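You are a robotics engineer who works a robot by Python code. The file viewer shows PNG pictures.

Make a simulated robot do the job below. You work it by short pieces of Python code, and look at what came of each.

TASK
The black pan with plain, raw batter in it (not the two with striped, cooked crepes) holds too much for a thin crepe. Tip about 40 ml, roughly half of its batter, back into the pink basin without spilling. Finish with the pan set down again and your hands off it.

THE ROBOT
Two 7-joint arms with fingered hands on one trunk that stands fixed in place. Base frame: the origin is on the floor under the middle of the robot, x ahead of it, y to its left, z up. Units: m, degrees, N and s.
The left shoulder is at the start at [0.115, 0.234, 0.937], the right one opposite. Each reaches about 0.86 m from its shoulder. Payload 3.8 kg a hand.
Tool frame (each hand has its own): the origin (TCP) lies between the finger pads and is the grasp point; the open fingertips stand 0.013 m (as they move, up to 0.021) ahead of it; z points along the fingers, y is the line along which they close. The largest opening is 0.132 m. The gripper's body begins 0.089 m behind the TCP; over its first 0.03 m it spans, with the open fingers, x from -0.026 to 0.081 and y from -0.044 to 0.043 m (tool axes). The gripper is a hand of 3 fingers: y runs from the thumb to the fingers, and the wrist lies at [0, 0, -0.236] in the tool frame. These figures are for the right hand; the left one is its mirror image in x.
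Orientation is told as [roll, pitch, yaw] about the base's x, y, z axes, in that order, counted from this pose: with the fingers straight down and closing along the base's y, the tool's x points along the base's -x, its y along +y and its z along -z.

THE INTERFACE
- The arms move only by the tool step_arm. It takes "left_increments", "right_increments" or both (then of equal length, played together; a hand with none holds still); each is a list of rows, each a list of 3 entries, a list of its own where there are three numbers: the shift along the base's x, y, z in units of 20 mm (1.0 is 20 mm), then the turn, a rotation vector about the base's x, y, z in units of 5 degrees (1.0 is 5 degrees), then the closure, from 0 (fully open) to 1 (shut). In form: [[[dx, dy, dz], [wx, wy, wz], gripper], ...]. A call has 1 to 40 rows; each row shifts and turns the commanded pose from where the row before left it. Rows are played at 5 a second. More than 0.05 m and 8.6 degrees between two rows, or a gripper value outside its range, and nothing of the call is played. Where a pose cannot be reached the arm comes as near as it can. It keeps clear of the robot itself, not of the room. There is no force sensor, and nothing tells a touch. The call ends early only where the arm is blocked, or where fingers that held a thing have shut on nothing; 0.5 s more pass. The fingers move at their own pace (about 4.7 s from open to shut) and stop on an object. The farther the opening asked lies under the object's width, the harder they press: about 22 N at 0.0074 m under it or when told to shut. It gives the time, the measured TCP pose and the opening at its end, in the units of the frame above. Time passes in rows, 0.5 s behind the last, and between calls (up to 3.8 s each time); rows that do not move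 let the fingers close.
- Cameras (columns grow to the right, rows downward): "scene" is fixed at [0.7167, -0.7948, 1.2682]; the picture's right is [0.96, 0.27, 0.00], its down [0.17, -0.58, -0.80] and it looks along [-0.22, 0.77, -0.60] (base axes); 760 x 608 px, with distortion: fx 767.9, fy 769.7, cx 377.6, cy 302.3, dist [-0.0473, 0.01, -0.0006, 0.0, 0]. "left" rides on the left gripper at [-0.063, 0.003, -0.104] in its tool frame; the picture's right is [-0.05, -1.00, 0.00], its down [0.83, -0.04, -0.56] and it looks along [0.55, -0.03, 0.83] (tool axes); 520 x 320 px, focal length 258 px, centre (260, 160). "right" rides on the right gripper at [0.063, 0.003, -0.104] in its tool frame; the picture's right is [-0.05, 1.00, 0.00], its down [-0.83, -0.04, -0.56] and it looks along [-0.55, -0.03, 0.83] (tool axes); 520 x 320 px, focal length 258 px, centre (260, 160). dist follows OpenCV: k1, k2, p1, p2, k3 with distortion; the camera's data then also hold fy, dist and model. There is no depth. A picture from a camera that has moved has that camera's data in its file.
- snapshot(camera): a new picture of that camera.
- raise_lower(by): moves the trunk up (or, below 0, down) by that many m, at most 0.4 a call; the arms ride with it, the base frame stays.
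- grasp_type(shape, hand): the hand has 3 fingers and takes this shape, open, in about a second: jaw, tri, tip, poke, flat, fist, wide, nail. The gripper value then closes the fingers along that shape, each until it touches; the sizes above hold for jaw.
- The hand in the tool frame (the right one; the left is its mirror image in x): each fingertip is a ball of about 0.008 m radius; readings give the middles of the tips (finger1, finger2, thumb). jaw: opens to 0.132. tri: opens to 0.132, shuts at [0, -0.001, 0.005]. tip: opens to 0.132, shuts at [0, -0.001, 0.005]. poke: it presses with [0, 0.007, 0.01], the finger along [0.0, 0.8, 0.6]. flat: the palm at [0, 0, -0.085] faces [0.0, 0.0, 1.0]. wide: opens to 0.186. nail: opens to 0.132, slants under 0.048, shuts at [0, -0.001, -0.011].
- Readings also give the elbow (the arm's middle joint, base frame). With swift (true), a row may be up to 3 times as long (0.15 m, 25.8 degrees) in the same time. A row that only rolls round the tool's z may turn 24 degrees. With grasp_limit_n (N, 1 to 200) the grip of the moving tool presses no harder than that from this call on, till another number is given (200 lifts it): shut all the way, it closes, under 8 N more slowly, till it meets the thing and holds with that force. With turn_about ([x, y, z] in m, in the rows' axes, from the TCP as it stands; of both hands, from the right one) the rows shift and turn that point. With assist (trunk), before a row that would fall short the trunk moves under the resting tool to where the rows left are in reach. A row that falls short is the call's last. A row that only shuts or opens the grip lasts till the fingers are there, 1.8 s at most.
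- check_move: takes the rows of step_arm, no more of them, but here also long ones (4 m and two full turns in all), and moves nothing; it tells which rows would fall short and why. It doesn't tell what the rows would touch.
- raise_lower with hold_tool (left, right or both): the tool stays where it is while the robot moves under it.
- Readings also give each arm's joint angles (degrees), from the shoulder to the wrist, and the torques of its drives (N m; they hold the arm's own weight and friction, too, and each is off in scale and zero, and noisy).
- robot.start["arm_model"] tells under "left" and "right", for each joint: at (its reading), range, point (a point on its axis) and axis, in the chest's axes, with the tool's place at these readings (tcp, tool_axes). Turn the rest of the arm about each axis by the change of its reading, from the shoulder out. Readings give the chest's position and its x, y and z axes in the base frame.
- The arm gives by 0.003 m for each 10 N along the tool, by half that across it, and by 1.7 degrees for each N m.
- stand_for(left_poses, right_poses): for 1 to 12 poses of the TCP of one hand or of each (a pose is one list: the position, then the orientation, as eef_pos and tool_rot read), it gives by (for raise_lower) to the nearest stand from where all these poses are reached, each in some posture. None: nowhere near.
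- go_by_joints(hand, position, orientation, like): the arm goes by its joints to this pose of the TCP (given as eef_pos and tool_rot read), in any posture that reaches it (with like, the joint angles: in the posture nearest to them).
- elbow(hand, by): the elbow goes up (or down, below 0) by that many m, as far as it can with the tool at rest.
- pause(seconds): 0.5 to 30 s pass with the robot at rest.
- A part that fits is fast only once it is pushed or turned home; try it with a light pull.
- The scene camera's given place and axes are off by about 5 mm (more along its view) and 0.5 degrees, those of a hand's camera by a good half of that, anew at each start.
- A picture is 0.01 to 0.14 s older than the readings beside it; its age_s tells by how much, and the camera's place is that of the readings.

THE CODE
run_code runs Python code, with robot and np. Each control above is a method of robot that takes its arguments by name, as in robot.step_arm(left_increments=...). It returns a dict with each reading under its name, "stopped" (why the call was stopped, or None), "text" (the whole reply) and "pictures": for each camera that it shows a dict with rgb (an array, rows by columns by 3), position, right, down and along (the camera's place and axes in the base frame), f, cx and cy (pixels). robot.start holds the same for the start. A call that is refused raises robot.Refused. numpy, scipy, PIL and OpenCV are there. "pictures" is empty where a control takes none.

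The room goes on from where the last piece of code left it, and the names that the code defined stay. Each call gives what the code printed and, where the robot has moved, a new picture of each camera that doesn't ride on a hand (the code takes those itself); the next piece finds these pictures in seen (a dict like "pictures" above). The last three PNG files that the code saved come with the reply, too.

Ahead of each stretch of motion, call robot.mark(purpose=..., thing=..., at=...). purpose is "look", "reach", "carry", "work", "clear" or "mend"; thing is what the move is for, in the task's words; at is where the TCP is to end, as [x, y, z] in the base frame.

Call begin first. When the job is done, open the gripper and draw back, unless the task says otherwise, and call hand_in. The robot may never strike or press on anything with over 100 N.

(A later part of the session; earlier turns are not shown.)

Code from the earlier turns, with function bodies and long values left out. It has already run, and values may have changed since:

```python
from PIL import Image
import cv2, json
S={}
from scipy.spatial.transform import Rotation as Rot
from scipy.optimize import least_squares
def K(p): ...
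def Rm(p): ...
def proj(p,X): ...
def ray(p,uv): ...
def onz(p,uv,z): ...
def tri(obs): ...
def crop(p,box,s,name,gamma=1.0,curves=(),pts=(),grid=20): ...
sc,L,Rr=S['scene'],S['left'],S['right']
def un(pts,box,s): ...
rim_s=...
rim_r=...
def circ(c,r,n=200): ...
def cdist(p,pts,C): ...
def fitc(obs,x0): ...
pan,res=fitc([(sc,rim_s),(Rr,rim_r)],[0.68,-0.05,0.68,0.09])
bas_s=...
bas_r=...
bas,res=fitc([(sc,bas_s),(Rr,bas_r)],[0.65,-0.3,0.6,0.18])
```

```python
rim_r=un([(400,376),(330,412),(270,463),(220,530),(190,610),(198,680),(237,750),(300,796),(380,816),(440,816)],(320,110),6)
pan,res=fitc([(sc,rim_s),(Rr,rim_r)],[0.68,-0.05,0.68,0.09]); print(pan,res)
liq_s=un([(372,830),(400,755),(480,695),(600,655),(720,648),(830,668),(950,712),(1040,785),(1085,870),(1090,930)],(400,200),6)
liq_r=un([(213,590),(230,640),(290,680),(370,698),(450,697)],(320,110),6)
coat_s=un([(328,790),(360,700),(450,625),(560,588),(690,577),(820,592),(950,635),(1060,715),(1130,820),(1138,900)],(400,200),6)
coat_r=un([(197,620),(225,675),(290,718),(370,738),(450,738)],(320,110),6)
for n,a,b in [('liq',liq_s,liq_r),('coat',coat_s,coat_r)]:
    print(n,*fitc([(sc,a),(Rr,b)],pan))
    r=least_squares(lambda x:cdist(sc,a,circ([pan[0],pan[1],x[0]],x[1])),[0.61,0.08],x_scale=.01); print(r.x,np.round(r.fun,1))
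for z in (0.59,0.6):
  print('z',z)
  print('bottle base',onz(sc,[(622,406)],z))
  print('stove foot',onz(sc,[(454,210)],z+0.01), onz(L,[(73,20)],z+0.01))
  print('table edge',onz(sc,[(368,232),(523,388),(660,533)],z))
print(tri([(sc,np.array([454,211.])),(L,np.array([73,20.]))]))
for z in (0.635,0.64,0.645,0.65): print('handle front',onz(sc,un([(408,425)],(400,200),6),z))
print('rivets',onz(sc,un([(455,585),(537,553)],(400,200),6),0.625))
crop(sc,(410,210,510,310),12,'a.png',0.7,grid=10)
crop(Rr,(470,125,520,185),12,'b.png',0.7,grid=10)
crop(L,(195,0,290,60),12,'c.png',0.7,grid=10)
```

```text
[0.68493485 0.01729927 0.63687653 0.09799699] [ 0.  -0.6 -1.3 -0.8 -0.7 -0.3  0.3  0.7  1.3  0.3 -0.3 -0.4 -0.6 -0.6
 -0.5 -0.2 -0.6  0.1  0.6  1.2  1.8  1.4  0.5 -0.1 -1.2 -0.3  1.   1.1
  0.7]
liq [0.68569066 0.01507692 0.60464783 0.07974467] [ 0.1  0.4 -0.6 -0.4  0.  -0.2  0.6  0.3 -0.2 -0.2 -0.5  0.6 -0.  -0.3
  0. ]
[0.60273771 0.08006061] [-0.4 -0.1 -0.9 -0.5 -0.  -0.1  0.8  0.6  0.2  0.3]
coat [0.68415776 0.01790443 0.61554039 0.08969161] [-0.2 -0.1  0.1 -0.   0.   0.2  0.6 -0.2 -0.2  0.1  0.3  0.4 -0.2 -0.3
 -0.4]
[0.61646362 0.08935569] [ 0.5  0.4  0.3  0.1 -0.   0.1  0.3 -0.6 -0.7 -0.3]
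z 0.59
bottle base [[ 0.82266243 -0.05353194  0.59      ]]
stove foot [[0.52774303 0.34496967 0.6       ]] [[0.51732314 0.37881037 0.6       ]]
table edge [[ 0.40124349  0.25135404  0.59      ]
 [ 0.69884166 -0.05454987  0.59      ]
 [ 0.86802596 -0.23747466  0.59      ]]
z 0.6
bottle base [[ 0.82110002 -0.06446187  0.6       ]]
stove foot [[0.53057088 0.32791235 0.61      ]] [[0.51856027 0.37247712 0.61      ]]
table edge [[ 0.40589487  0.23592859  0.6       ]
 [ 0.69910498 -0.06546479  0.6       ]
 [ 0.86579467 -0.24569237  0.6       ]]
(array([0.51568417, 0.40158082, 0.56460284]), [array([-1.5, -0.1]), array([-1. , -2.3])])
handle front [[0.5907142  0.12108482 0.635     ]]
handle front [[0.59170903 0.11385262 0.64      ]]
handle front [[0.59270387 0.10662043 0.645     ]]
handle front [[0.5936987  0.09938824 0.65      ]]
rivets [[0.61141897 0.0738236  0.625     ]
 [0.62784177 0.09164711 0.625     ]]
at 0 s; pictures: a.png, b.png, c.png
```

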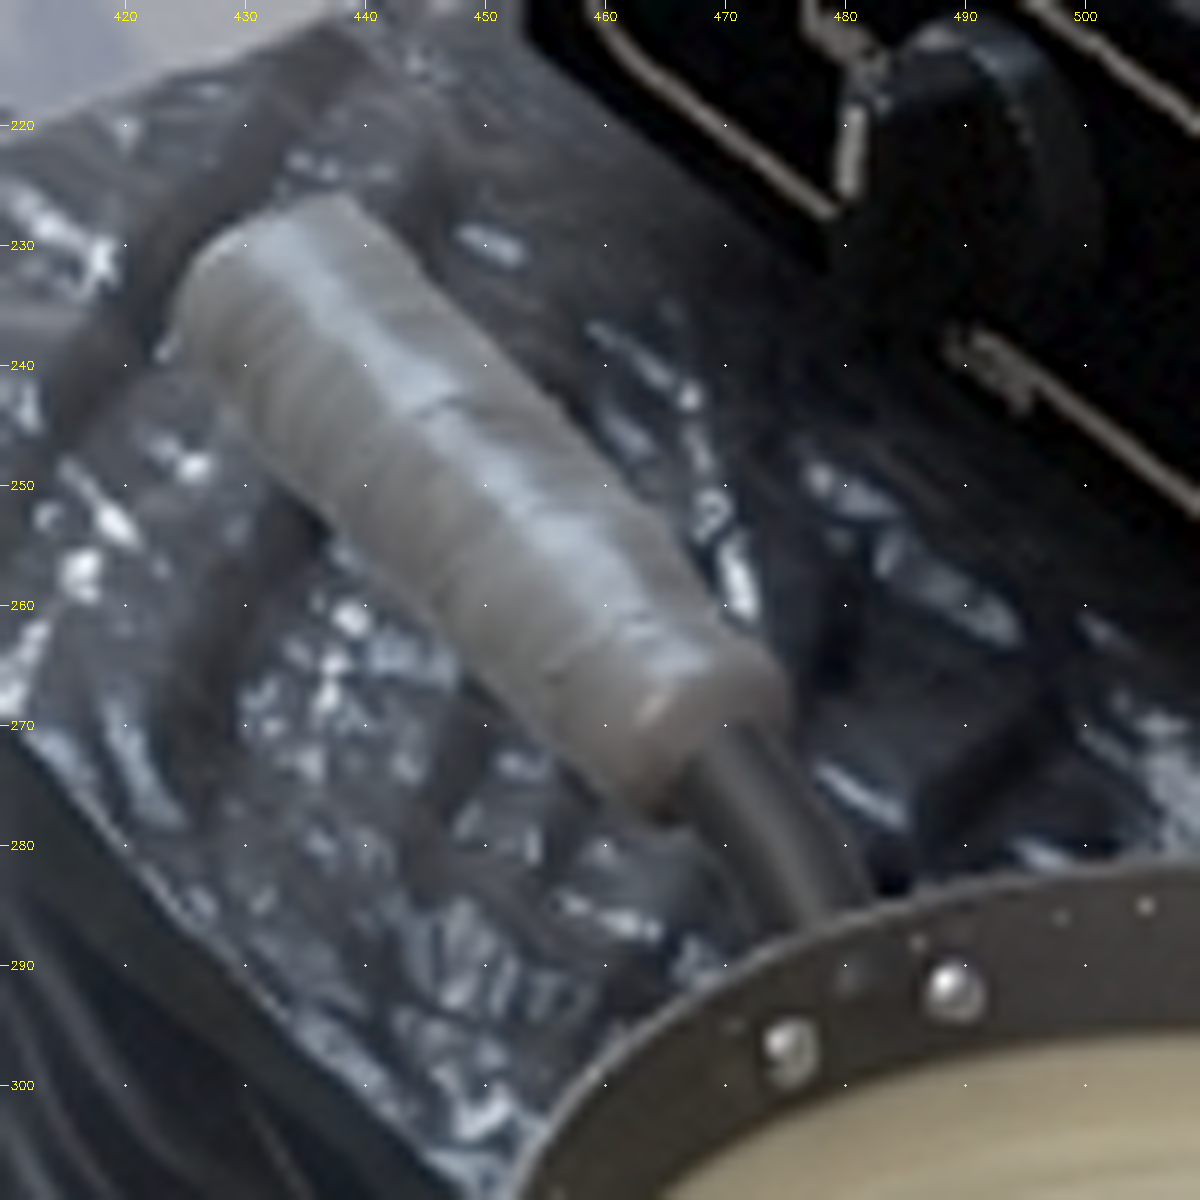

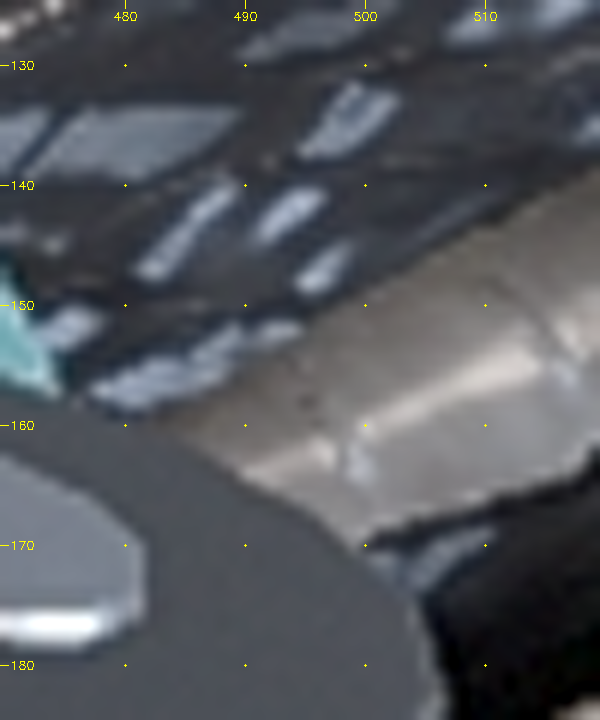

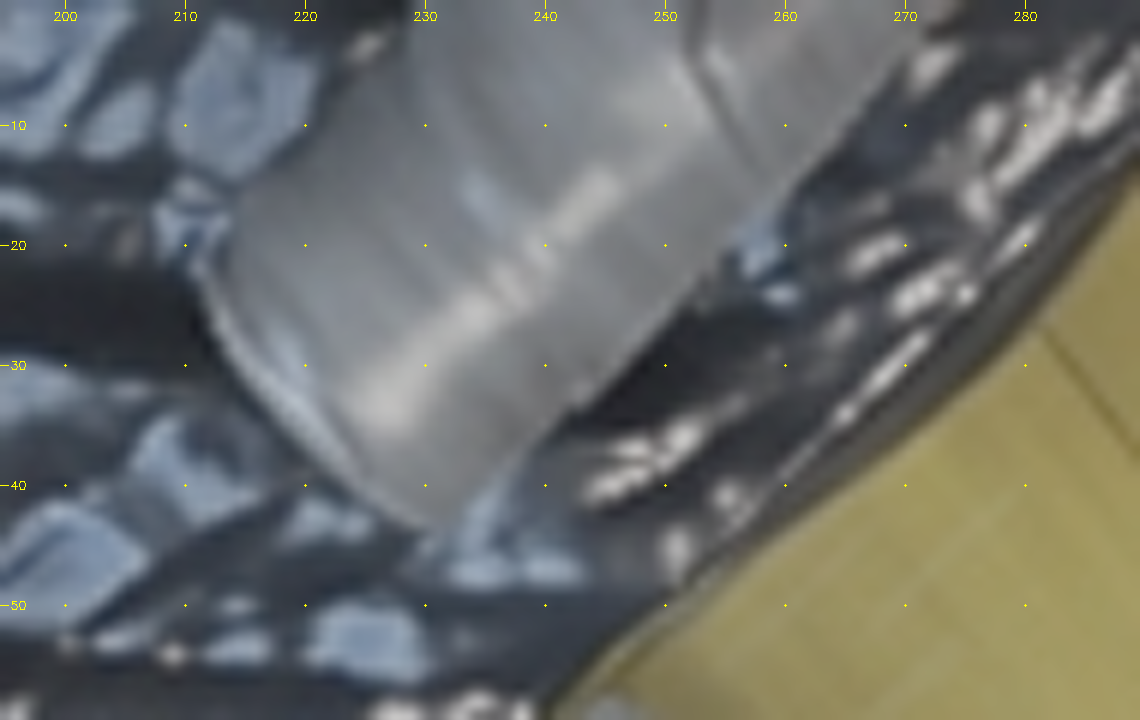

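```python
np.set_printoptions(precision=4,suppress=True,linewidth=160)
u=np.array([-0.697,0.717,0]);u/=np.linalg.norm(u); n=np.array([u[1],-u[0],0]); ez=np.array([0,0,1.])
def snz(X): X=np.atleast_2d(X)-np.r_[pan[:2],0]; return np.c_[X@u,X@n,X[:,2]]
p1=un([(350,180),(380,130),(460,97),(560,87),(680,100),(790,140),(865,210),(840,265),(760,293),(640,301),(500,281),(430,256)],(440,80),4)
p2=un([(1092,590),(1110,530),(1170,485),(1260,464),(1115,640),(1180,695),(1270,740)],(440,80),4)
for pts,x0,he in [(p1,[0.7,0.35,0.76],(492,160.5)),(p2,[1.0,0.05,0.76],(617,226))]:
    r=least_squares(lambda x:cdist(sc,pts,circ(x,0.098)),x0,x_scale=.01); print(r.x,snz(r.x),np.round(r.fun,1))
    H=onz(sc,[he],r.x[2]+0.012); print(' handle end',H,snz(H),np.linalg.norm(H[0,:2]-r.x[:2]))
def onplane(p,uv,P,N):
    r=ray(p,uv); t=((np.array(P)-p['position'])@N)/(r@N); return p['position']+r*t[:,None]
for d in (0.11,0.125):
    print('front',d,snz(onplane(sc,[(454,210),(457,172),(760,392),(492,225),(683,373)],pan[:3]+d*n,n)))
    print('knob tip',snz(onplane(sc,[(480,222),(674,373)],pan[:3]+(d-0.025)*n,n)))
print('bottle top',onplane(sc,[(660,252)],[0.822,-0.058,0],np.array([0,1.,0])))
# finger joints in the tool frame
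R0=np.diag([-1.,1,-1])
def Rt(rpy): return Rot.from_euler('xyz',rpy,degrees=True).as_matrix()@R0
def rpy(R): return Rot.from_matrix(R@R0.T).as_euler('xyz',degrees=True)
st=robot.start
P=np.array(st['left_eef_pos']);R=Rt(st['left_tool_rot'])
for nm,uv,x in [('th1',(897/2,415/2),-0.012),('th2',(866/2,313/2),-0.011),('f1',(71/2,336/2),-0.024),('f2',(135/2,232/2),-0.023)]:
    print(nm,(onplane(L,[uv],P+R[:,0]*x,R[:,0])-P)@R)
# handle as an elliptic cylinder
hs=un([(350,200),(450,315),(560,420),(660,515),(235,420),(330,530),(440,650),(560,755)],(410,210),12)
hl=un([(235,195),(320,105),(400,35),(520,460),(640,350),(780,195),(900,55)],(195,0),12)
hr=un([(200,405),(320,315),(450,240),(590,172),(370,538),(480,503),(590,458)],(470,125),12)
def hres(x,obs):
    n0,z0,yaw,pit,a,b=x
    d=np.cos(pit)*(np.cos(yaw)*u+np.sin(yaw)*n)+np.sin(pit)*ez
    e1=np.cross(d,ez);e1/=np.linalg.norm(e1);e2=np.cross(e1,d)
    C=np.r_[pan[:2],0]+0.185*u+n0*n+z0*ez; out=[]
    for p,pts in obs:
        for r in ray(p,pts):
            m=np.cross(r,d);m/=np.linalg.norm(m)
            out.append(abs((C-p['position'])@m)-np.hypot(a*(m@e1),b*(m@e2)))
    return np.array(out)*1000
r=least_squares(hres,[0,0.645,0,0.1,0.015,0.012],args=([(sc,hs),(L,hl),(Rr,hr)],),x_scale=0.01);print(r.x,np.degrees(r.x[2:4]),r.fun)
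crop(sc,(150,0,330,320),4,'a.png',0.7)
crop(sc,(370,0,510,160),7,'b.png',0.7)
crop(sc,(600,195,760,275),9,'c.png',0.8,grid=10)
```

```text
[0.7304 0.3595 0.7725] [[0.2136 0.2711 0.7725]] [ 0.2 -0.9 -0.1  0.5  0.7 -0.1 -0.1  0.1 -0.4 -0.3  0.3  0.5]
 handle end [[0.6039 0.178  0.7845]] [[0.1717 0.0539 0.7845]] 0.2212123180381288
[0.9912 0.0991 0.7767] [[-0.1548  0.2766  0.7767]] [ 0.4 -1.4 -0.1  1.   1.2  0.3 -1.1]
 handle end [[0.7768 0.0405 0.7887]] [[-0.0474  0.082   0.7887]] 0.22227618760329268
front 0.11 [[ 0.3363  0.11    0.6058]
 [ 0.3351  0.11    0.6782]
 [-0.2714  0.11    0.6906]
 [ 0.2286  0.11    0.6339]
 [-0.174   0.11    0.6408]]
knob tip [[ 0.2274  0.085   0.6471]
 [-0.179   0.085   0.6557]]
front 0.125 [[ 0.3579  0.125   0.5906]
 [ 0.3567  0.125   0.6647]
 [-0.2638  0.125   0.6774]
 [ 0.2477  0.125   0.6193]
 [-0.1641  0.125   0.6264]]
knob tip [[ 0.2473  0.1     0.6323]
 [-0.1689  0.1     0.6411]]
bottle top [[ 0.8189 -0.058   0.8214]]
th1 [[-0.012  -0.0547 -0.047 ]]
th2 [[-0.011  -0.0681 -0.0161]]
f1 [[-0.024   0.0587 -0.0515]]
f2 [[-0.023   0.0708 -0.0194]]
[-0.001   0.6468  0.0133  0.0327  0.0161  0.0116] [0.7609 1.8745] [ 1.0528 -0.6867 -0.6403 -0.557  -0.0886  1.1701  1.9529  0.6084  0.2986  0.2931 -0.5044  0.2713  0.7163 -0.3914 -1.7224 -2.4337  0.0093  0.323  -0.6053
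 -1.5691  0.6641  1.8468]
at 0 s; pictures: a.png, b.png, c.png
```

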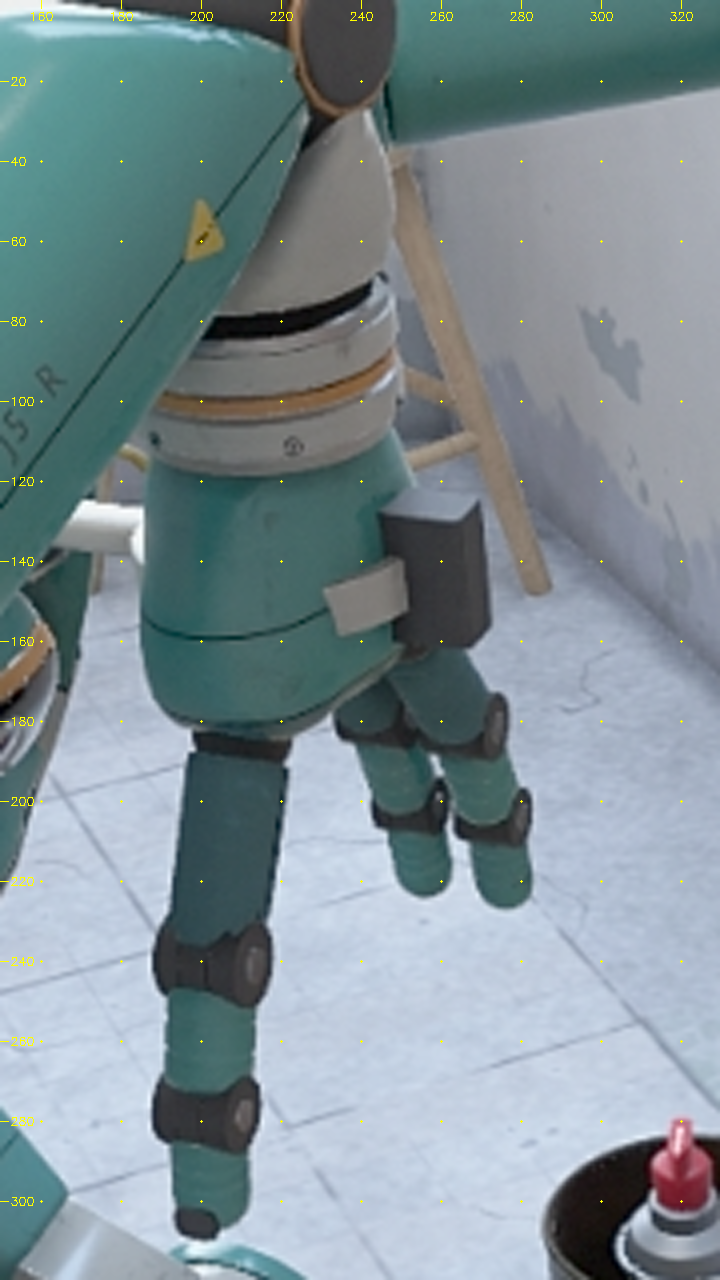

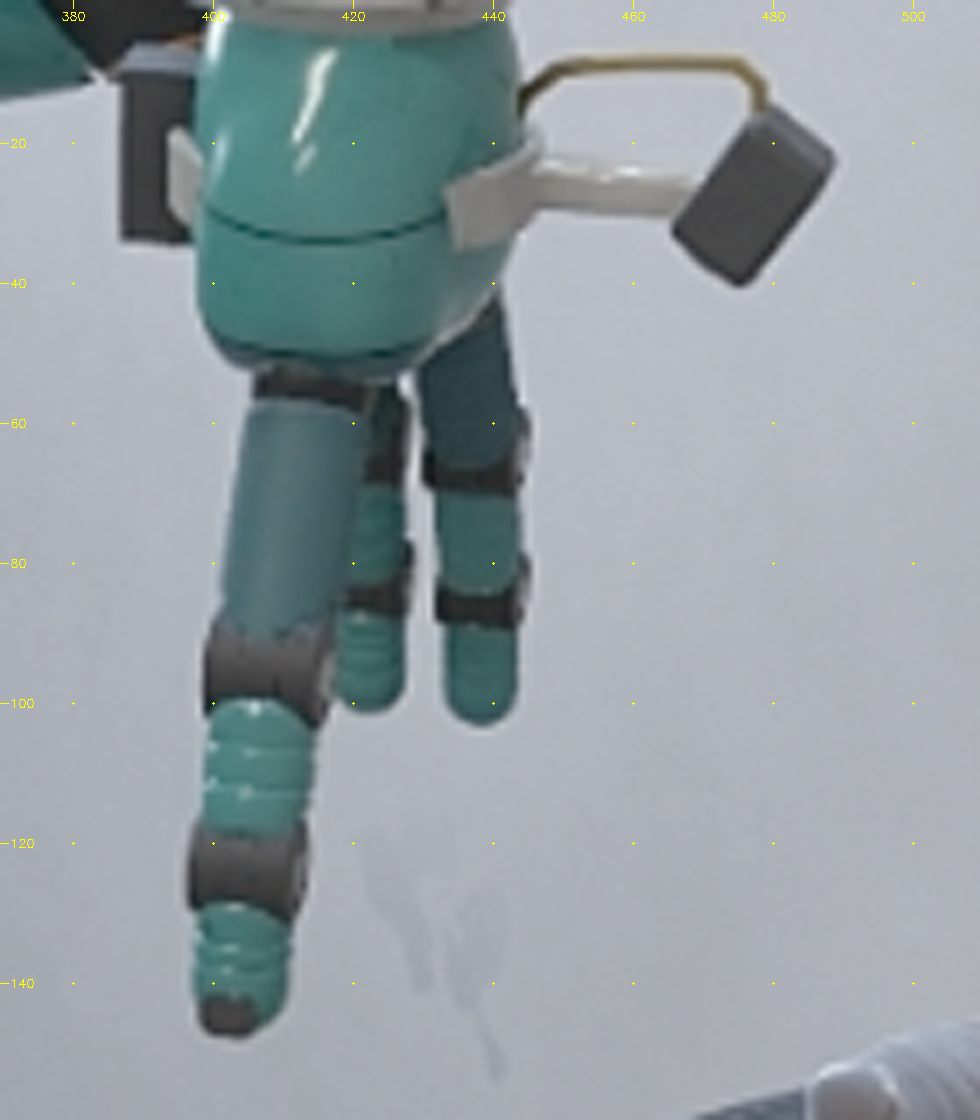

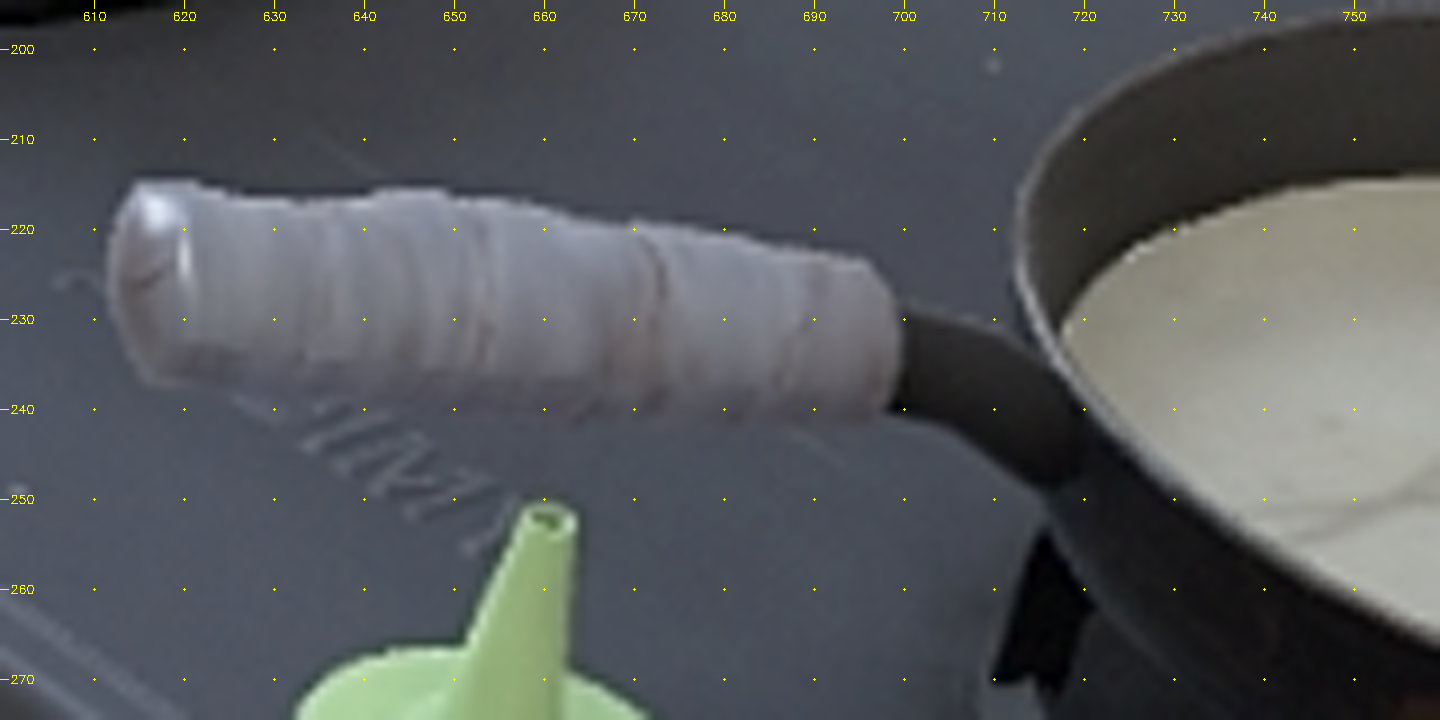

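```python
am=st['arm_model']['left']
Cp=np.array(st['chest position']);Cr=np.array(st['chest axes']).T
def fk(q,Cp=Cp,Cr=Cr):
    R=np.eye(3);t=np.zeros(3);pts=[];axs=[]
    for i in range(7):
        a=np.array(am['axis'][i]);a/=np.linalg.norm(a);p=np.array(am['point'][i])
        pts.append(Cp+Cr@(R@p+t));axs.append(Cr@R@a)
        Ri=Rot.from_rotvec(a*np.radians(q[i]-am['at'][i])).as_matrix()
        t=R@(p-Ri@p)+t;R=R@Ri
    return Cp+Cr@(R@am['tcp']+t),Cr@R@np.array(am['tool_axes']).T,np.array(pts),np.array(axs)
q0=np.array(st['left_joint angles']);print(fk(q0)[:3])
rng=np.array(am['range'])
def ik(P,R,qs,w=1e-4):
    def f(q):
        p,r,_,_=fk(q);return np.r_[p-P,0.3*Rot.from_matrix(r@R.T).as_rotvec(),w*np.radians(q-qs)*10]
    r=least_squares(f,np.clip(qs,rng[:,0]+.01,rng[:,1]-.01),bounds=(rng[:,0],rng[:,1]));return r.x,np.linalg.norm(r.fun[:6])
def Rg(head,tilt,up=1):
    h,t=np.radians([head,tilt]);d=np.array([np.cos(h),np.sin(h),0])
    z=np.cos(t)*d-np.sin(t)*ez;y=up*(np.sin(t)*d+np.cos(t)*ez);return np.c_[np.cross(y,z),y,z]
def W(s,nn,z): return np.r_[pan[:2],0]+s*u+nn*n+z*ez
from scipy.spatial.transform import Slerp
def rows_from(poses,g):
    out=[]
    for i in range(1,len(poses)):
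        (a,A),(b,B)=poses[i-1],poses[i]
        out.append([((b-a)/0.02).tolist(),(Rot.from_matrix(B@A.T).as_rotvec(degrees=True)/5).tolist(),float(g[i-1] if hasattr(g,'__len__') else g)])
    return out
def lin(a,b,N):
    s=Slerp([0,1],Rot.from_matrix([a[1],b[1]]));return [(a[0]+(b[0]-a[0])*t,s(t).as_matrix()) for t in np.linspace(0,1,N+1)[1:]]
cur=(np.array(st['left_eef_pos']),Rt(st['left_tool_rot']))
for up in (1,-1):
    keys=[(W(0.28,0,0.67),Rg(-45.8,8,up)),(W(0.16,0,0.646),Rg(-45.8,8,up)),(np.array([0.551,-0.046,0.69]),Rg(-60,8,up)),(np.array([0.58,-0.097,0.79]),Rg(-60,48,up))]
    poses=[cur];q=q0
    for k,N in zip(keys,(20,4,7,7)):
        for P,R in lin(poses[-1],k,N):
            q,e=ik(P,R,q);poses.append((P,R))
        print(up,q.round(0),round(e,4),'elbow',fk(q)[2][3],'wrist',fk(q)[2][5])
    print(robot.check_move(left_increments=rows_from(poses,0.5))['text'])
```

```text
(array([0.4996, 0.1417, 0.8643]), array([[-1.    , -0.0006, -0.0008],
       [-0.0007,  1.    ,  0.001 ],
       [ 0.0008,  0.0009, -1.    ]]), array([[0.0845, 0.1743, 0.9249],
       [0.1159, 0.2344, 0.9376],
       [0.1964, 0.2878, 0.9431],
       [0.398 , 0.3902, 0.9692],
       [0.4491, 0.3176, 1.0147],
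       [0.4998, 0.1415, 1.1007],
       [0.4998, 0.1415, 1.0457]]))
1 [  14.   72.  -10.  122. -164.  -11. -143.] 0.0 elbow [0.0936 0.5442 0.8034] wrist [0.3266 0.3858 0.7028]
1 [  42.   61.  -30.  111. -164.    0. -145.] 0.0 elbow [0.1901 0.4933 0.7387] wrist [0.4102 0.2998 0.6788]
1 [  66.   51.  -49.  113. -161.   12. -146.] 0.0 elbow [0.2937 0.4208 0.7309] wrist [0.434  0.1567 0.7228]
1 [ 115.   47.  -63.  103. -108.   60. -156.] 0.0 elbow [0.426  0.3256 0.9179] wrist [0.5009 0.04   0.9656]
left hand would fall short: row 9, 10, 11, 12, 13, 14, 15, 16, 17, 18, 19, 20, 38 (row 9: joint 4, 6 at its end (1 is at the shoulder); short by 0.011 m and 7.0 degrees; another posture of the arm reaches the last pose; with assist the robot looks for a place from which the rows are in reach)
left fingertips at the last pose, as now bent (base frame): [[0.598, -0.152, 0.836], [0.619, -0.14, 0.836], [0.553, -0.05, 0.737]]
-1 [ 13.  53.   3. 122. -64.  21. -70.] 0.0 elbow [0.0501 0.4975 0.726 ] wrist [0.3266 0.3858 0.703 ]
-1 [ 39.  55. -23. 111. -92.   7. -41.] 0.0 elbow [0.1732 0.4789 0.7136] wrist [0.4102 0.2998 0.6789]
-1 [  52.   33.  -26.  112. -122.   29.  -23.] 0.0 elbow [0.2298 0.3629 0.6501] wrist [0.4339 0.1566 0.7229]
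-1 [  94.   26.  -29.  102. -127.   89.    9.] 0.0 elbow [0.4023 0.2574 0.7854] wrist [0.5009 0.0399 0.9656]
left hand would fall short: row 38 (row 38: joint 1 at its end (1 is at the shoulder); short by 0.003 m and 1.0 degrees; another posture of the arm reaches the last pose; with assist the robot looks for a place from which the rows are in reach)
left fingertips at the last pose, as now bent (base frame): [[0.564, -0.045, 0.737], [0.543, -0.057, 0.737], [0.608, -0.146, 0.838]]
at 0 s; pictures: scene
```

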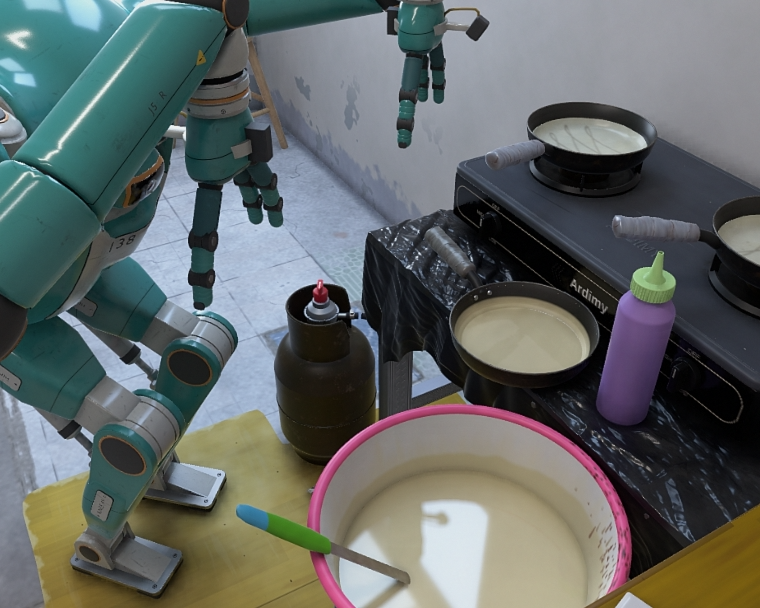

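```python
def avg(c,N=8):
    ps=[robot.snapshot(camera=c)['pictures'][c] for _ in range(N)]
    p=dict(ps[-1]);p['rgb']=np.mean([q['rgb'].astype(float) for q in ps],0);return p
sc0=avg('scene');R0p=avg('right');L0=avg('left')
crop(sc0,(640,320,760,440),9,'a.png',0.45,grid=10)
crop(sc0,(445,155,545,260),10,'b.png',0.45,grid=10)
crop(R0p,(315,170,520,320),7,'c.png',0.45,grid=10)
```

```text
at 0 s; pictures: a.png, b.png, c.png
```

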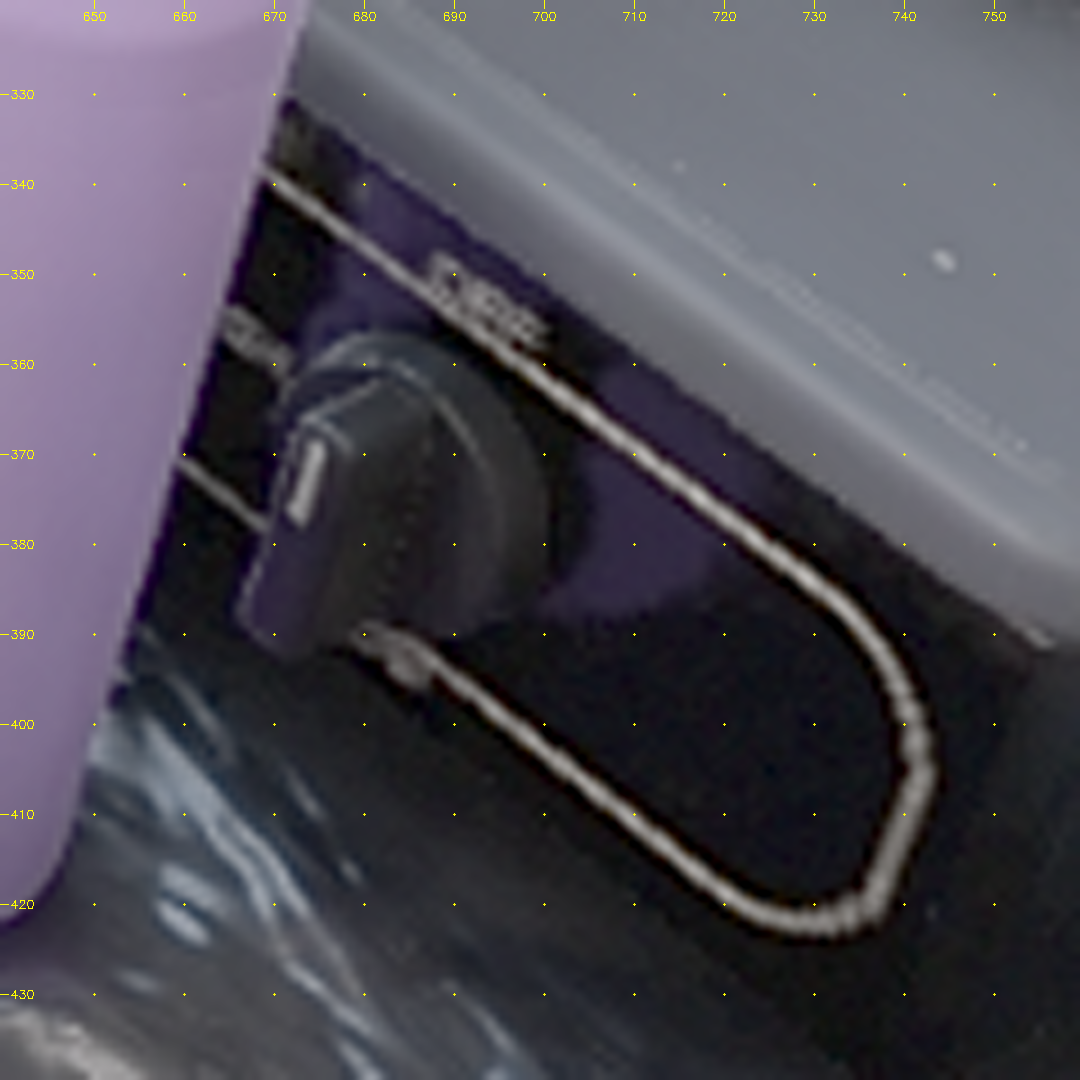

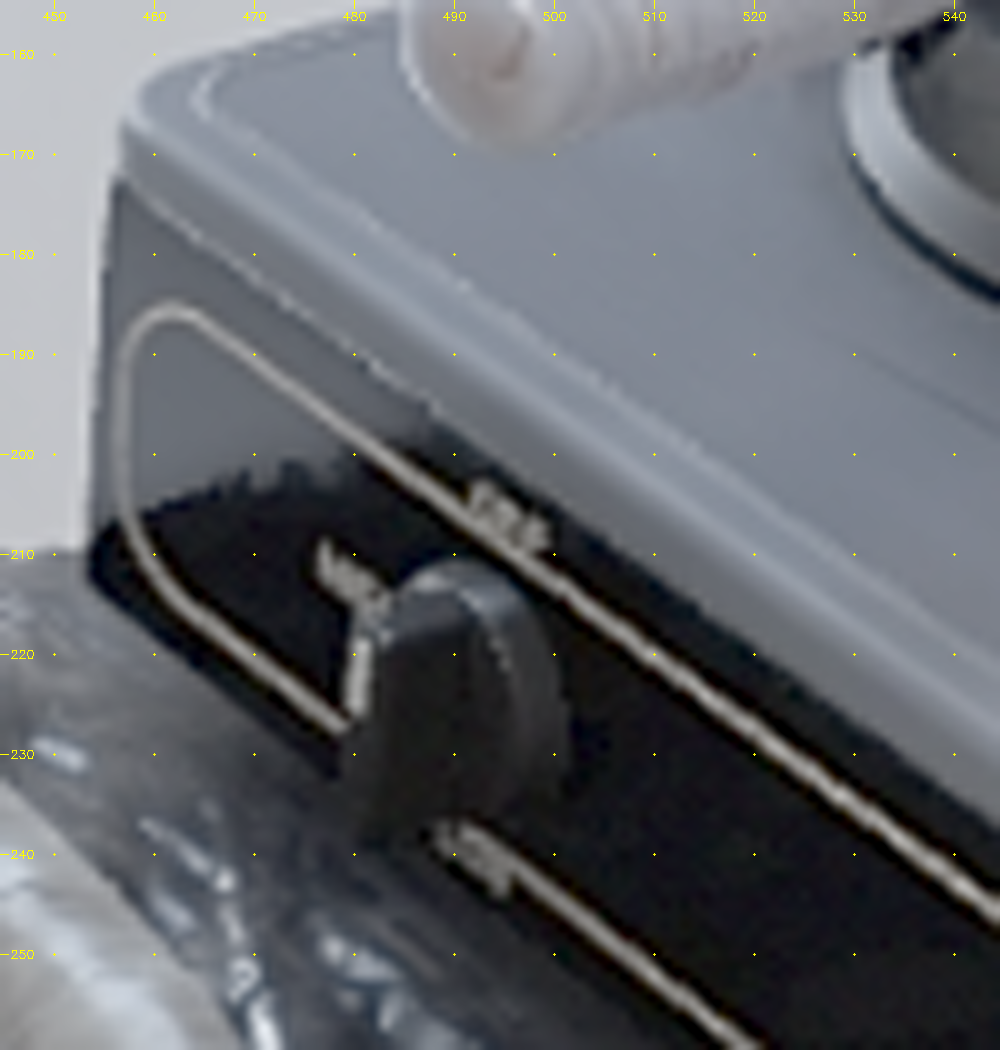

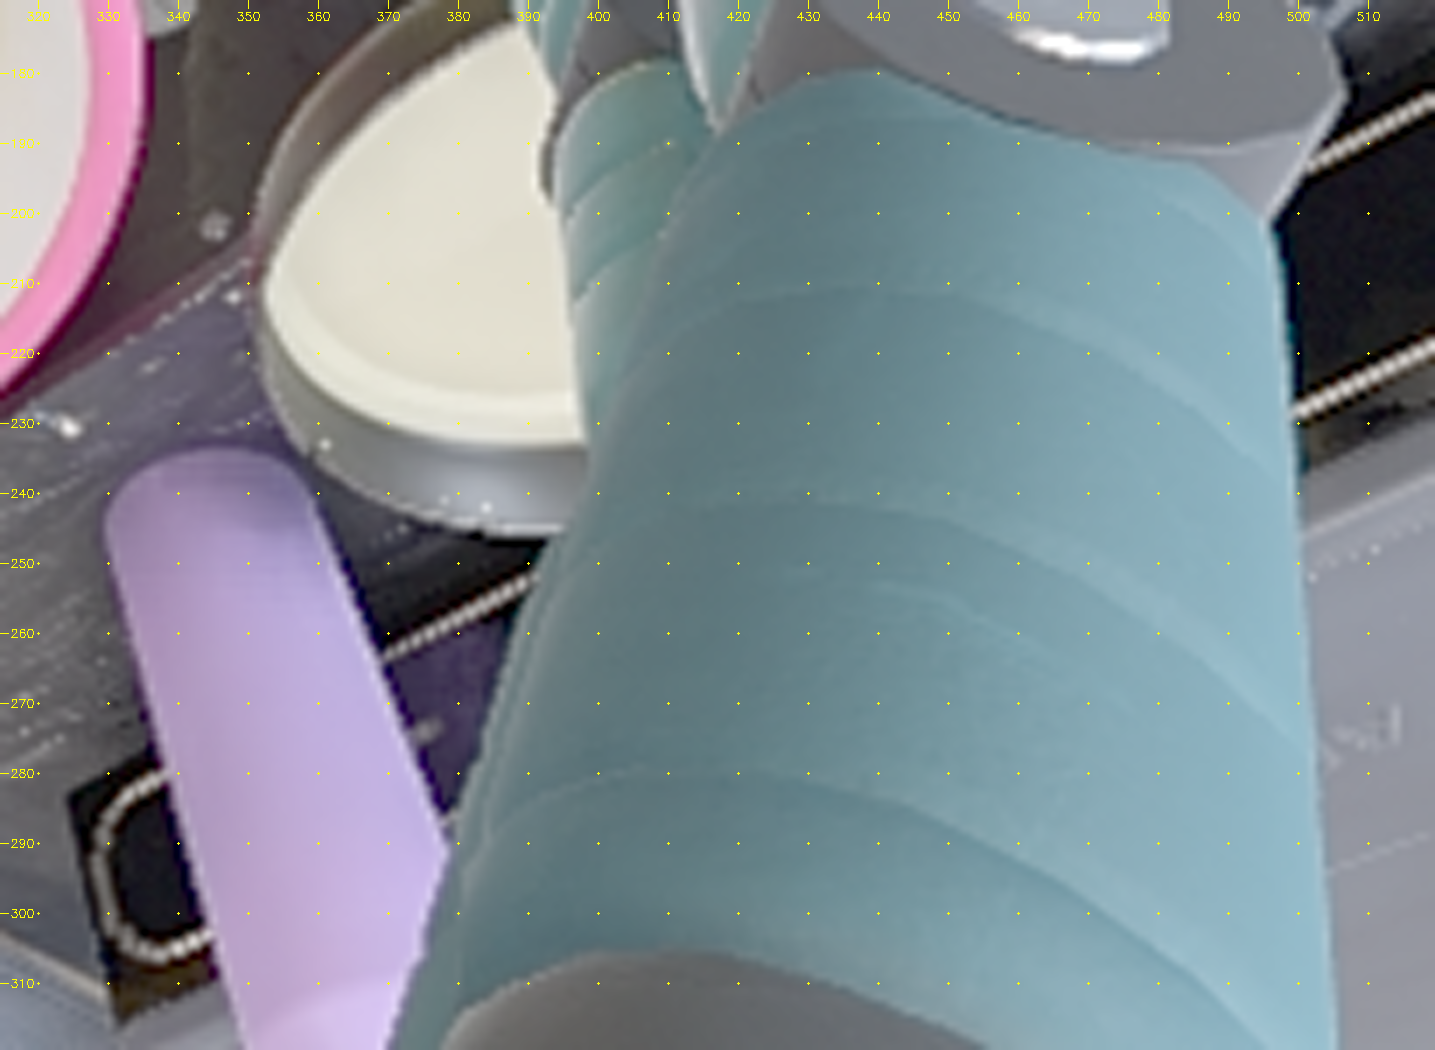

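```python
for nm,a,b in [('top corner',un([1045,645],(640,320),9),un([115,1027],(315,170),7)),('gold end',un([900,842],(640,320),9),un([100,872],(315,170),7)),('MED',un([255,338],(640,320),9),un([424,731],(315,170),7))]:
    X,e=tri([(sc,a),(Rr,b)]);print(nm,snz(X),e)
X,e=tri([(sc,un([150,575],(445,155),10)),(L,un([150,70],(60,0),5))]);print('far gold',snz(X),e)
for d in (0.115,0.125,0.135):
    print(d,'upper gold',snz(onplane(sc,[un([250,355],(445,155),10),un([995,910],(445,155),10),un([800,570],(640,320),9)],pan[:3]+d*n,n))[:,[0,2]].ravel(), snz(onplane(Rr,un([(1300,410),(1430,347),(205,938)],(315,170),7),pan[:3]+d*n,n))[:,[0,2]].ravel())
    print(d,'lower gold',snz(onplane(sc,[un([250,655],(445,155),10),un([750,1045],(445,155),10),un([700,875],(640,320),9)],pan[:3]+d*n,n))[:,[0,2]].ravel(), snz(onplane(Rr,un([(1315,160),(1430,100),(450,621)],(315,170),7),pan[:3]+d*n,n))[:,[0,2]].ravel())
    print(' left',snz(onplane(L,un([(150,70),(200,68),(240,40),(272,5),(68,100)],(60,0),5),pan[:3]+d*n,n))[:,[0,2]].ravel())
for z in (0.585,0.595,0.605):
    print(z,'edge',snz(onz(sc,[(368,232),(523,388),(660,533)],z))[:,:2].ravel(),snz(onz(Rr,un([(245,262),(20,410)],(315,170),7),z))[:,:2].ravel(),snz(onz(L,un([(625,565),(850,350),(1130,90)],(60,0),5),z))[:,:2].ravel())
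crop(L0,(20,0,140,60),10,'a.png',0.5,grid=10)
```

```text
top corner [[-0.2691  0.1052  0.6917]] [array([-0.1,  0.3]), array([0.1, 0.1])]
gold end [[-0.2609  0.1055  0.648 ]] [array([-1.1,  2. ]), array([0.8, 1. ])]
MED [[-0.1445  0.1142  0.6439]] [array([ 0.5, -1.2]), array([-0.6, -0.6])]
far gold [[0.3576 0.1305 0.5856]] [array([-3. , -0.2]), array([-1.8, -4.6])]
0.115 upper gold [ 0.303   0.6589  0.1087  0.662  -0.2306  0.6685] [ 0.0912  0.6704  0.1203  0.67   -0.236   0.6731]
0.115 lower gold [ 0.2963  0.6057  0.1583  0.6091 -0.2325  0.6154] [ 0.1348  0.6157  0.1619  0.6157 -0.1227  0.6178]
 left [0.344  0.6204 0.346  0.5957 0.3377 0.5842 0.3264 0.58   0.3497 0.6478]
0.125 upper gold [ 0.3168  0.6497  0.1196  0.6528 -0.2249  0.6594] [ 0.0917  0.6647  0.1214  0.6644 -0.2417  0.6676]
0.125 lower gold [ 0.31    0.5956  0.1699  0.5991 -0.2269  0.6055] [ 0.1361  0.609   0.1638  0.6091 -0.1262  0.6111]
 left [0.3587 0.5897 0.3609 0.5627 0.3519 0.5503 0.3396 0.5456 0.365  0.6194]
0.135 upper gold [ 0.3306  0.6404  0.1304  0.6436 -0.2192  0.6503] [ 0.0922  0.6591  0.1224  0.6588 -0.2473  0.662 ]
0.135 lower gold [ 0.3236  0.5856  0.1815  0.5891 -0.2212  0.5956] [ 0.1375  0.6023  0.1656  0.6024 -0.1297  0.6045]
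 left [0.3735 0.5589 0.3759 0.5297 0.3661 0.5163 0.3528 0.5113 0.3802 0.5911]
0.585 edge [ 0.3727 -0.0366 -0.0572 -0.0364 -0.3081 -0.0426] [-0.0859 -0.0266 -0.1715 -0.0261] [ 0.3756 -0.043   0.2747 -0.0429  0.173  -0.0441]
0.595 edge [ 0.3584 -0.044  -0.0652 -0.0438 -0.3125 -0.05  ] [-0.082  -0.0367 -0.1654 -0.0362] [ 0.3705 -0.0418  0.2722 -0.0417  0.1731 -0.0429]
0.605 edge [ 0.3441 -0.0514 -0.0732 -0.0512 -0.3168 -0.0573] [-0.0781 -0.0468 -0.1593 -0.0463] [ 0.3653 -0.0406  0.2696 -0.0405  0.1732 -0.0417]
at 0 s; pictures: a.png
```

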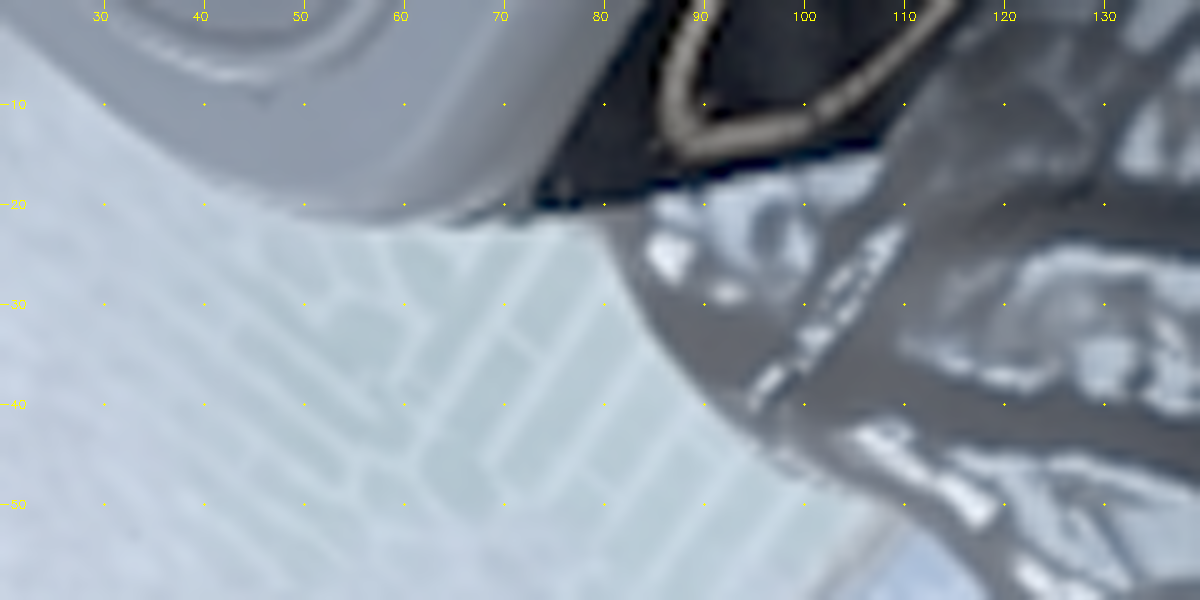

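```python
pre=(W(0.285,0,0.70),Rg(-45.8,12,1))
for qs in ([13,53,3,122,116,-21,-70],[13,40,3,122,60,-21,-20],[20,25,-10,122,30,-30,10],[13,90,3,122,-10,21,60],[14,72,-10,122,-164,-11,-143]):
    q,e=ik(*pre,np.array(qs,float));print(q.round(0),round(e,4),'elbow',fk(q)[2][3])
    dev=[]
    for t in np.linspace(0,1,9):
        p,r,pts,_=fk(q0+(q-q0)*t);d=pre[0]-cur[0];s=np.clip((p-cur[0])@d/(d@d),0,1)
        print('   ',p.round(3),'z',r[:,2].round(2),'dev',round(np.linalg.norm(p-cur[0]-s*d),3))
# volume held against tilt, first profile
def mk(prof,N=400):
    prof=np.array(prof);h=(np.arange(N)+.5)/N*prof[-1,1];return h,np.interp(h,prof[:,1],prof[:,0]),prof[-1,1]/N,prof[-1]
def held(prof,th,head=0):
    h,r,dh,(Rr_,H)=mk(prof);t=np.radians(th)
    d=np.clip((Rr_-(H+head/np.cos(t)-h)/np.tan(t))/r,-1,1)
    return (r*r*(np.arccos(d)-d*np.sqrt(1-d*d))).sum()*dh*1e6
prof=[(0.072,0),(0.080,0.0045),(0.085,0.010),(0.0895,0.018),(0.0965,0.0385)]
print([(t,round(held(prof,t),1)) for t in range(16,52,2)])
```

```text
[ 10.  68.   3. 128. 116. -11. -60.] 0.0 elbow [0.0733 0.5414 0.7976]
    [0.5   0.142 0.864] z [-0.  0. -1.] dev 0.001
    [0.409 0.083 0.843] z [-0.44 -0.37 -0.82] dev 0.109
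    [0.349 0.052 0.897] z [-0.69 -0.64 -0.33] dev 0.177
    [0.359 0.058 0.974] z [-0.6  -0.76  0.24] dev 0.196
    [0.431 0.096 1.016] z [-0.2  -0.74  0.64] dev 0.172
    [0.52  0.15  0.986] z [ 0.3  -0.65  0.7 ] dev 0.124
    [0.572 0.198 0.893] z [ 0.68 -0.58  0.45] dev 0.097
    [0.559 0.223 0.781] z [ 0.8  -0.59  0.07] dev 0.077
    [0.486 0.222 0.7  ] z [ 0.68 -0.7  -0.21] dev 0.0
[ 14.  45.  14. 128.  91. -36. -45.] 0.0 elbow [0.0429 0.4725 0.6986]
    [0.5   0.142 0.864] z [-0.  0. -1.] dev 0.001
    [0.416 0.055 0.85 ] z [-0.39 -0.43 -0.81] dev 0.12
    [0.362 0.01  0.912] z [-0.62 -0.72 -0.31] dev 0.196
    [0.378 0.016 0.997] z [-0.52 -0.81  0.27] dev 0.219
    [0.455 0.064 1.037] z [-0.12 -0.74  0.66] dev 0.195
    [0.545 0.13  1.   ] z [ 0.38 -0.61  0.69] dev 0.144
    [0.593 0.187 0.898] z [ 0.73 -0.53  0.43] dev 0.11
    [0.571 0.217 0.781] z [ 0.82 -0.57  0.06] dev 0.085
    [0.486 0.222 0.7  ] z [ 0.68 -0.7  -0.21] dev 0.0
[ 17.  36.  19. 128.  87. -46. -45.] 0.0 elbow [0.0418 0.4351 0.6659]
    [0.5   0.142 0.864] z [-0.  0. -1.] dev 0.001
    [0.416 0.044 0.856] z [-0.38 -0.46 -0.81] dev 0.127
    [ 0.362 -0.006  0.927] z [-0.61 -0.74 -0.28] dev 0.21
    [0.383 0.005 1.018] z [-0.49 -0.81  0.32] dev 0.236
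    [0.468 0.061 1.058] z [-0.07 -0.71  0.7 ] dev 0.212
    [0.561 0.133 1.013] z [ 0.43 -0.56  0.71] dev 0.161
    [0.607 0.19  0.902] z [ 0.77 -0.49  0.41] dev 0.125
    [0.578 0.219 0.781] z [ 0.84 -0.54  0.04] dev 0.093
    [0.486 0.222 0.7  ] z [ 0.68 -0.7  -0.21] dev 0.0
[ 10.  77.  -2. 128.  -5.   5.  65.] 0.0 elbow [0.093  0.555  0.8359]
    [0.5   0.142 0.864] z [-0.  0. -1.] dev 0.001
    [0.464 0.107 0.814] z [-0.21 -0.29 -0.93] dev 0.062
    [0.431 0.08  0.794] z [-0.35 -0.56 -0.75] dev 0.108
    [0.413 0.064 0.795] z [-0.37 -0.78 -0.5 ] dev 0.13
    [0.416 0.063 0.803] z [-0.26 -0.93 -0.25] dev 0.127
    [0.435 0.079 0.804] z [-0.05 -1.   -0.07] dev 0.102
    [0.462 0.113 0.789] z [ 0.23 -0.97  0.01] dev 0.067
    [0.483 0.162 0.753] z [ 0.49 -0.87 -0.04] dev 0.031
    [0.486 0.222 0.7  ] z [ 0.68 -0.7  -0.21] dev 0.0
[  10.   79.   -3.  128. -160.   -5. -139.] 0.0 elbow [0.0984 0.5573 0.8451]
    [0.5   0.142 0.864] z [-0.  0. -1.] dev 0.001
    [0.539 0.13  0.805] z [ 0.11 -0.2  -0.97] dev 0.057
    [0.576 0.134 0.758] z [ 0.26 -0.34 -0.9 ] dev 0.099
    [0.604 0.153 0.724] z [ 0.43 -0.41 -0.8 ] dev 0.125
    [0.617 0.181 0.702] z [ 0.59 -0.44 -0.68] dev 0.134
    [0.613 0.209 0.692] z [ 0.71 -0.46 -0.54] dev 0.127
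    [0.589 0.228 0.692] z [ 0.77 -0.5  -0.4 ] dev 0.104
    [0.547 0.232 0.696] z [ 0.76 -0.58 -0.29] dev 0.062
    [0.486 0.222 0.7  ] z [ 0.68 -0.7  -0.21] dev 0.0
[(16, np.float64(281.3)), (18, np.float64(233.8)), (20, np.float64(195.9)), (22, np.float64(165.3)), (24, np.float64(140.3)), (26, np.float64(119.6)), (28, np.float64(102.3)), (30, np.float64(87.8)), (32, np.float64(75.3)), (34, np.float64(64.6)), (36, np.float64(55.4)), (38, np.float64(47.4)), (40, np.float64(40.4)), (42, np.float64(34.3)), (44, np.float64(28.9)), (46, np.float64(24.1)), (48, np.float64(19.9)), (50, np.float64(16.2))]
at 0 s; pictures: none, as the robot has not moved
```

```python
pre=(W(0.285,0,0.72),Rg(-45.8,16,1))
for qs in ([10,79,-3,128,20,5,41],[10,79,-3,128,0,5,61],[10,79,-3,128,-30,5,90]):
    q,e=ik(*pre,np.array(qs,float));print(q.round(0),round(e,4),'elbow',fk(q)[2][3])
    poses=[cur]+[fk(q0+(q-q0)*t)[:2] for t in np.linspace(0,1,15)[1:-1]]+[pre]
    print(np.array([p[0] for p in poses])[::2].round(3).tolist())
    keys=[(W(0.265,0,0.655),Rg(-45.8,8,1)),(W(0.16,0,0.646),Rg(-45.8,7,1)),(W(0.16,-0.01,0.68),Rg(-45.8,7,1)),(np.array([0.551,-0.046,0.69]),Rg(-60,7,1)),(np.array([0.58,-0.097,0.79]),Rg(-60,50,1))]
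    for k,N in zip(keys,(3,4,2,7,8)): poses+=lin(poses[-1],k,N)
    print(len(poses),robot.check_move(left_increments=rows_from(poses,0.5))['text'])
    qq=q
    for i,(P,R) in enumerate(poses[14:]):
        qq,e=ik(P,R,qq)
        if i%3==0: print('  ',i+14,qq.round(0),round(e,4),fk(qq)[2][3])
```

```text
[  7.  86.   3. 131.  23.   1.  44.] 0.0 elbow [0.109  0.5636 0.8825]
[[0.499, 0.141, 0.864], [0.446, 0.104, 0.818], [0.404, 0.078, 0.818], [0.395, 0.07, 0.841], [0.418, 0.083, 0.859], [0.458, 0.117, 0.848], [0.489, 0.166, 0.8], [0.486, 0.222, 0.72]]
39 every row is in reach
left fingertips at the last pose, as now bent (base frame): [[0.6, -0.155, 0.834], [0.62, -0.143, 0.834], [0.552, -0.049, 0.739]]
   14 [  7.  86.   3. 131.  23.   1.  44.] 0.0 [0.109  0.5636 0.8825]
   17 [ 19.  70. -15. 119.  15.  10.  36.] 0.0 [0.1055 0.5367 0.7865]
   20 [ 37.  63. -26. 114.  14.   3.  36.] 0.0 [0.1672 0.5049 0.7453]
   23 [ 42.  63. -27. 117.  15.  -4.  38.] 0.0 [0.1885 0.4987 0.7457]
   26 [ 52.  58. -37. 117.  15.  -8.  36.] 0.0 [0.2315 0.4716 0.7348]
   29 [ 62.  53. -46. 114.  17. -10.  35.] 0.0 [0.2765 0.4345 0.7285]
   32 [ 80.  55. -56. 116.  29. -25.  36.] 0.0 [0.3408 0.4163 0.7846]
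   35 [101.  54. -63. 114.  53. -43.  31.] 0.0 [0.3962 0.381  0.8655]
   38 [117.  46. -64. 102.  74. -61.  24.] 0.0 [0.4279 0.3204 0.9268]
[  7.  85.   3. 131.   3.   1.  64.] 0.0 elbow [0.108  0.5635 0.8806]
[[0.499, 0.141, 0.864], [0.456, 0.107, 0.814], [0.421, 0.081, 0.803], [0.411, 0.072, 0.814], [0.426, 0.084, 0.825], [0.456, 0.115, 0.817], [0.483, 0.163, 0.781], [0.486, 0.222, 0.72]]
39 every row is in reach
left fingertips at the last pose, as now bent (base frame): [[0.599, -0.155, 0.834], [0.62, -0.143, 0.834], [0.552, -0.049, 0.739]]
   14 [  7.  85.   3. 131.   3.   1.  64.] 0.0 [0.108  0.5635 0.8806]
   17 [ 18.  67. -12. 119.  -5.  10.  55.] 0.0 [0.0971 0.5312 0.7745]
   20 [ 36.  62. -26. 114.  -6.   3.  56.] 0.0 [0.1649 0.5032 0.7419]
   23 [ 42.  64. -29. 117.  -4.  -4.  57.] 0.0 [0.192  0.5013 0.7513]
   26 [ 54.  60. -40. 117.  -3.  -8.  56.] 0.0 [0.2386 0.4758 0.7452]
   29 [ 65.  55. -50. 114.  -1. -10.  55.] 0.0 [0.286 0.439 0.742]
   32 [ 88.  58. -67. 117.  16. -22.  55.] 0.0 [0.3571 0.4199 0.8208]
   35 [115.  58. -81. 114.  50. -33.  45.] 0.0 [0.405  0.3802 0.9299]
   38 [130.  50. -82. 102.  81. -48.  27.] 0.0 [0.4235 0.322  0.9906]
[  7.  85.   3. 131. -27.   1.  94.] 0.0 elbow [0.1065 0.5632 0.8776]
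[[0.499, 0.141, 0.864], [0.472, 0.111, 0.809], [0.449, 0.089, 0.784], [0.44, 0.082, 0.779], [0.447, 0.093, 0.778], [0.464, 0.121, 0.772], [0.48, 0.166, 0.753], [0.486, 0.222, 0.72]]
39 every row is in reach
left fingertips at the last pose, as now bent (base frame): [[0.599, -0.155, 0.834], [0.62, -0.143, 0.834], [0.552, -0.049, 0.739]]
   14 [  7.  85.   3. 131. -27.   1.  94.] 0.0 [0.1065 0.5632 0.8776]
   17 [ 17.  62.  -8. 119. -34.  11.  82.] 0.0 [0.0843 0.5204 0.755 ]
   20 [ 35.  61. -24. 113. -35.   3.  84.] 0.0 [0.1609 0.5002 0.7362]
   23 [ 44.  66. -32. 117. -32.  -5.  87.] 0.0 [0.1979 0.505  0.7606]
   26 [ 57.  63. -46. 117. -29.  -9.  85.] 0.0 [0.2499 0.481  0.7618]
   29 [ 70.  58. -57. 114. -26. -11.  83.] 0.0 [0.3001 0.4435 0.7624]
   32 [ 98.  61. -80. 117.  -3. -21.  80.] 0.0 [0.3741 0.4166 0.8626]
   35 [ 134.   57. -105.  114.   33.  -22.   72.] 0.0 [0.4078 0.3567 1.0085]
   38 [ 154.   47. -115.  102.   98.  -24.   27.] 0.0 [0.3973 0.2843 1.0963]
at 0 s; pictures: scene
```

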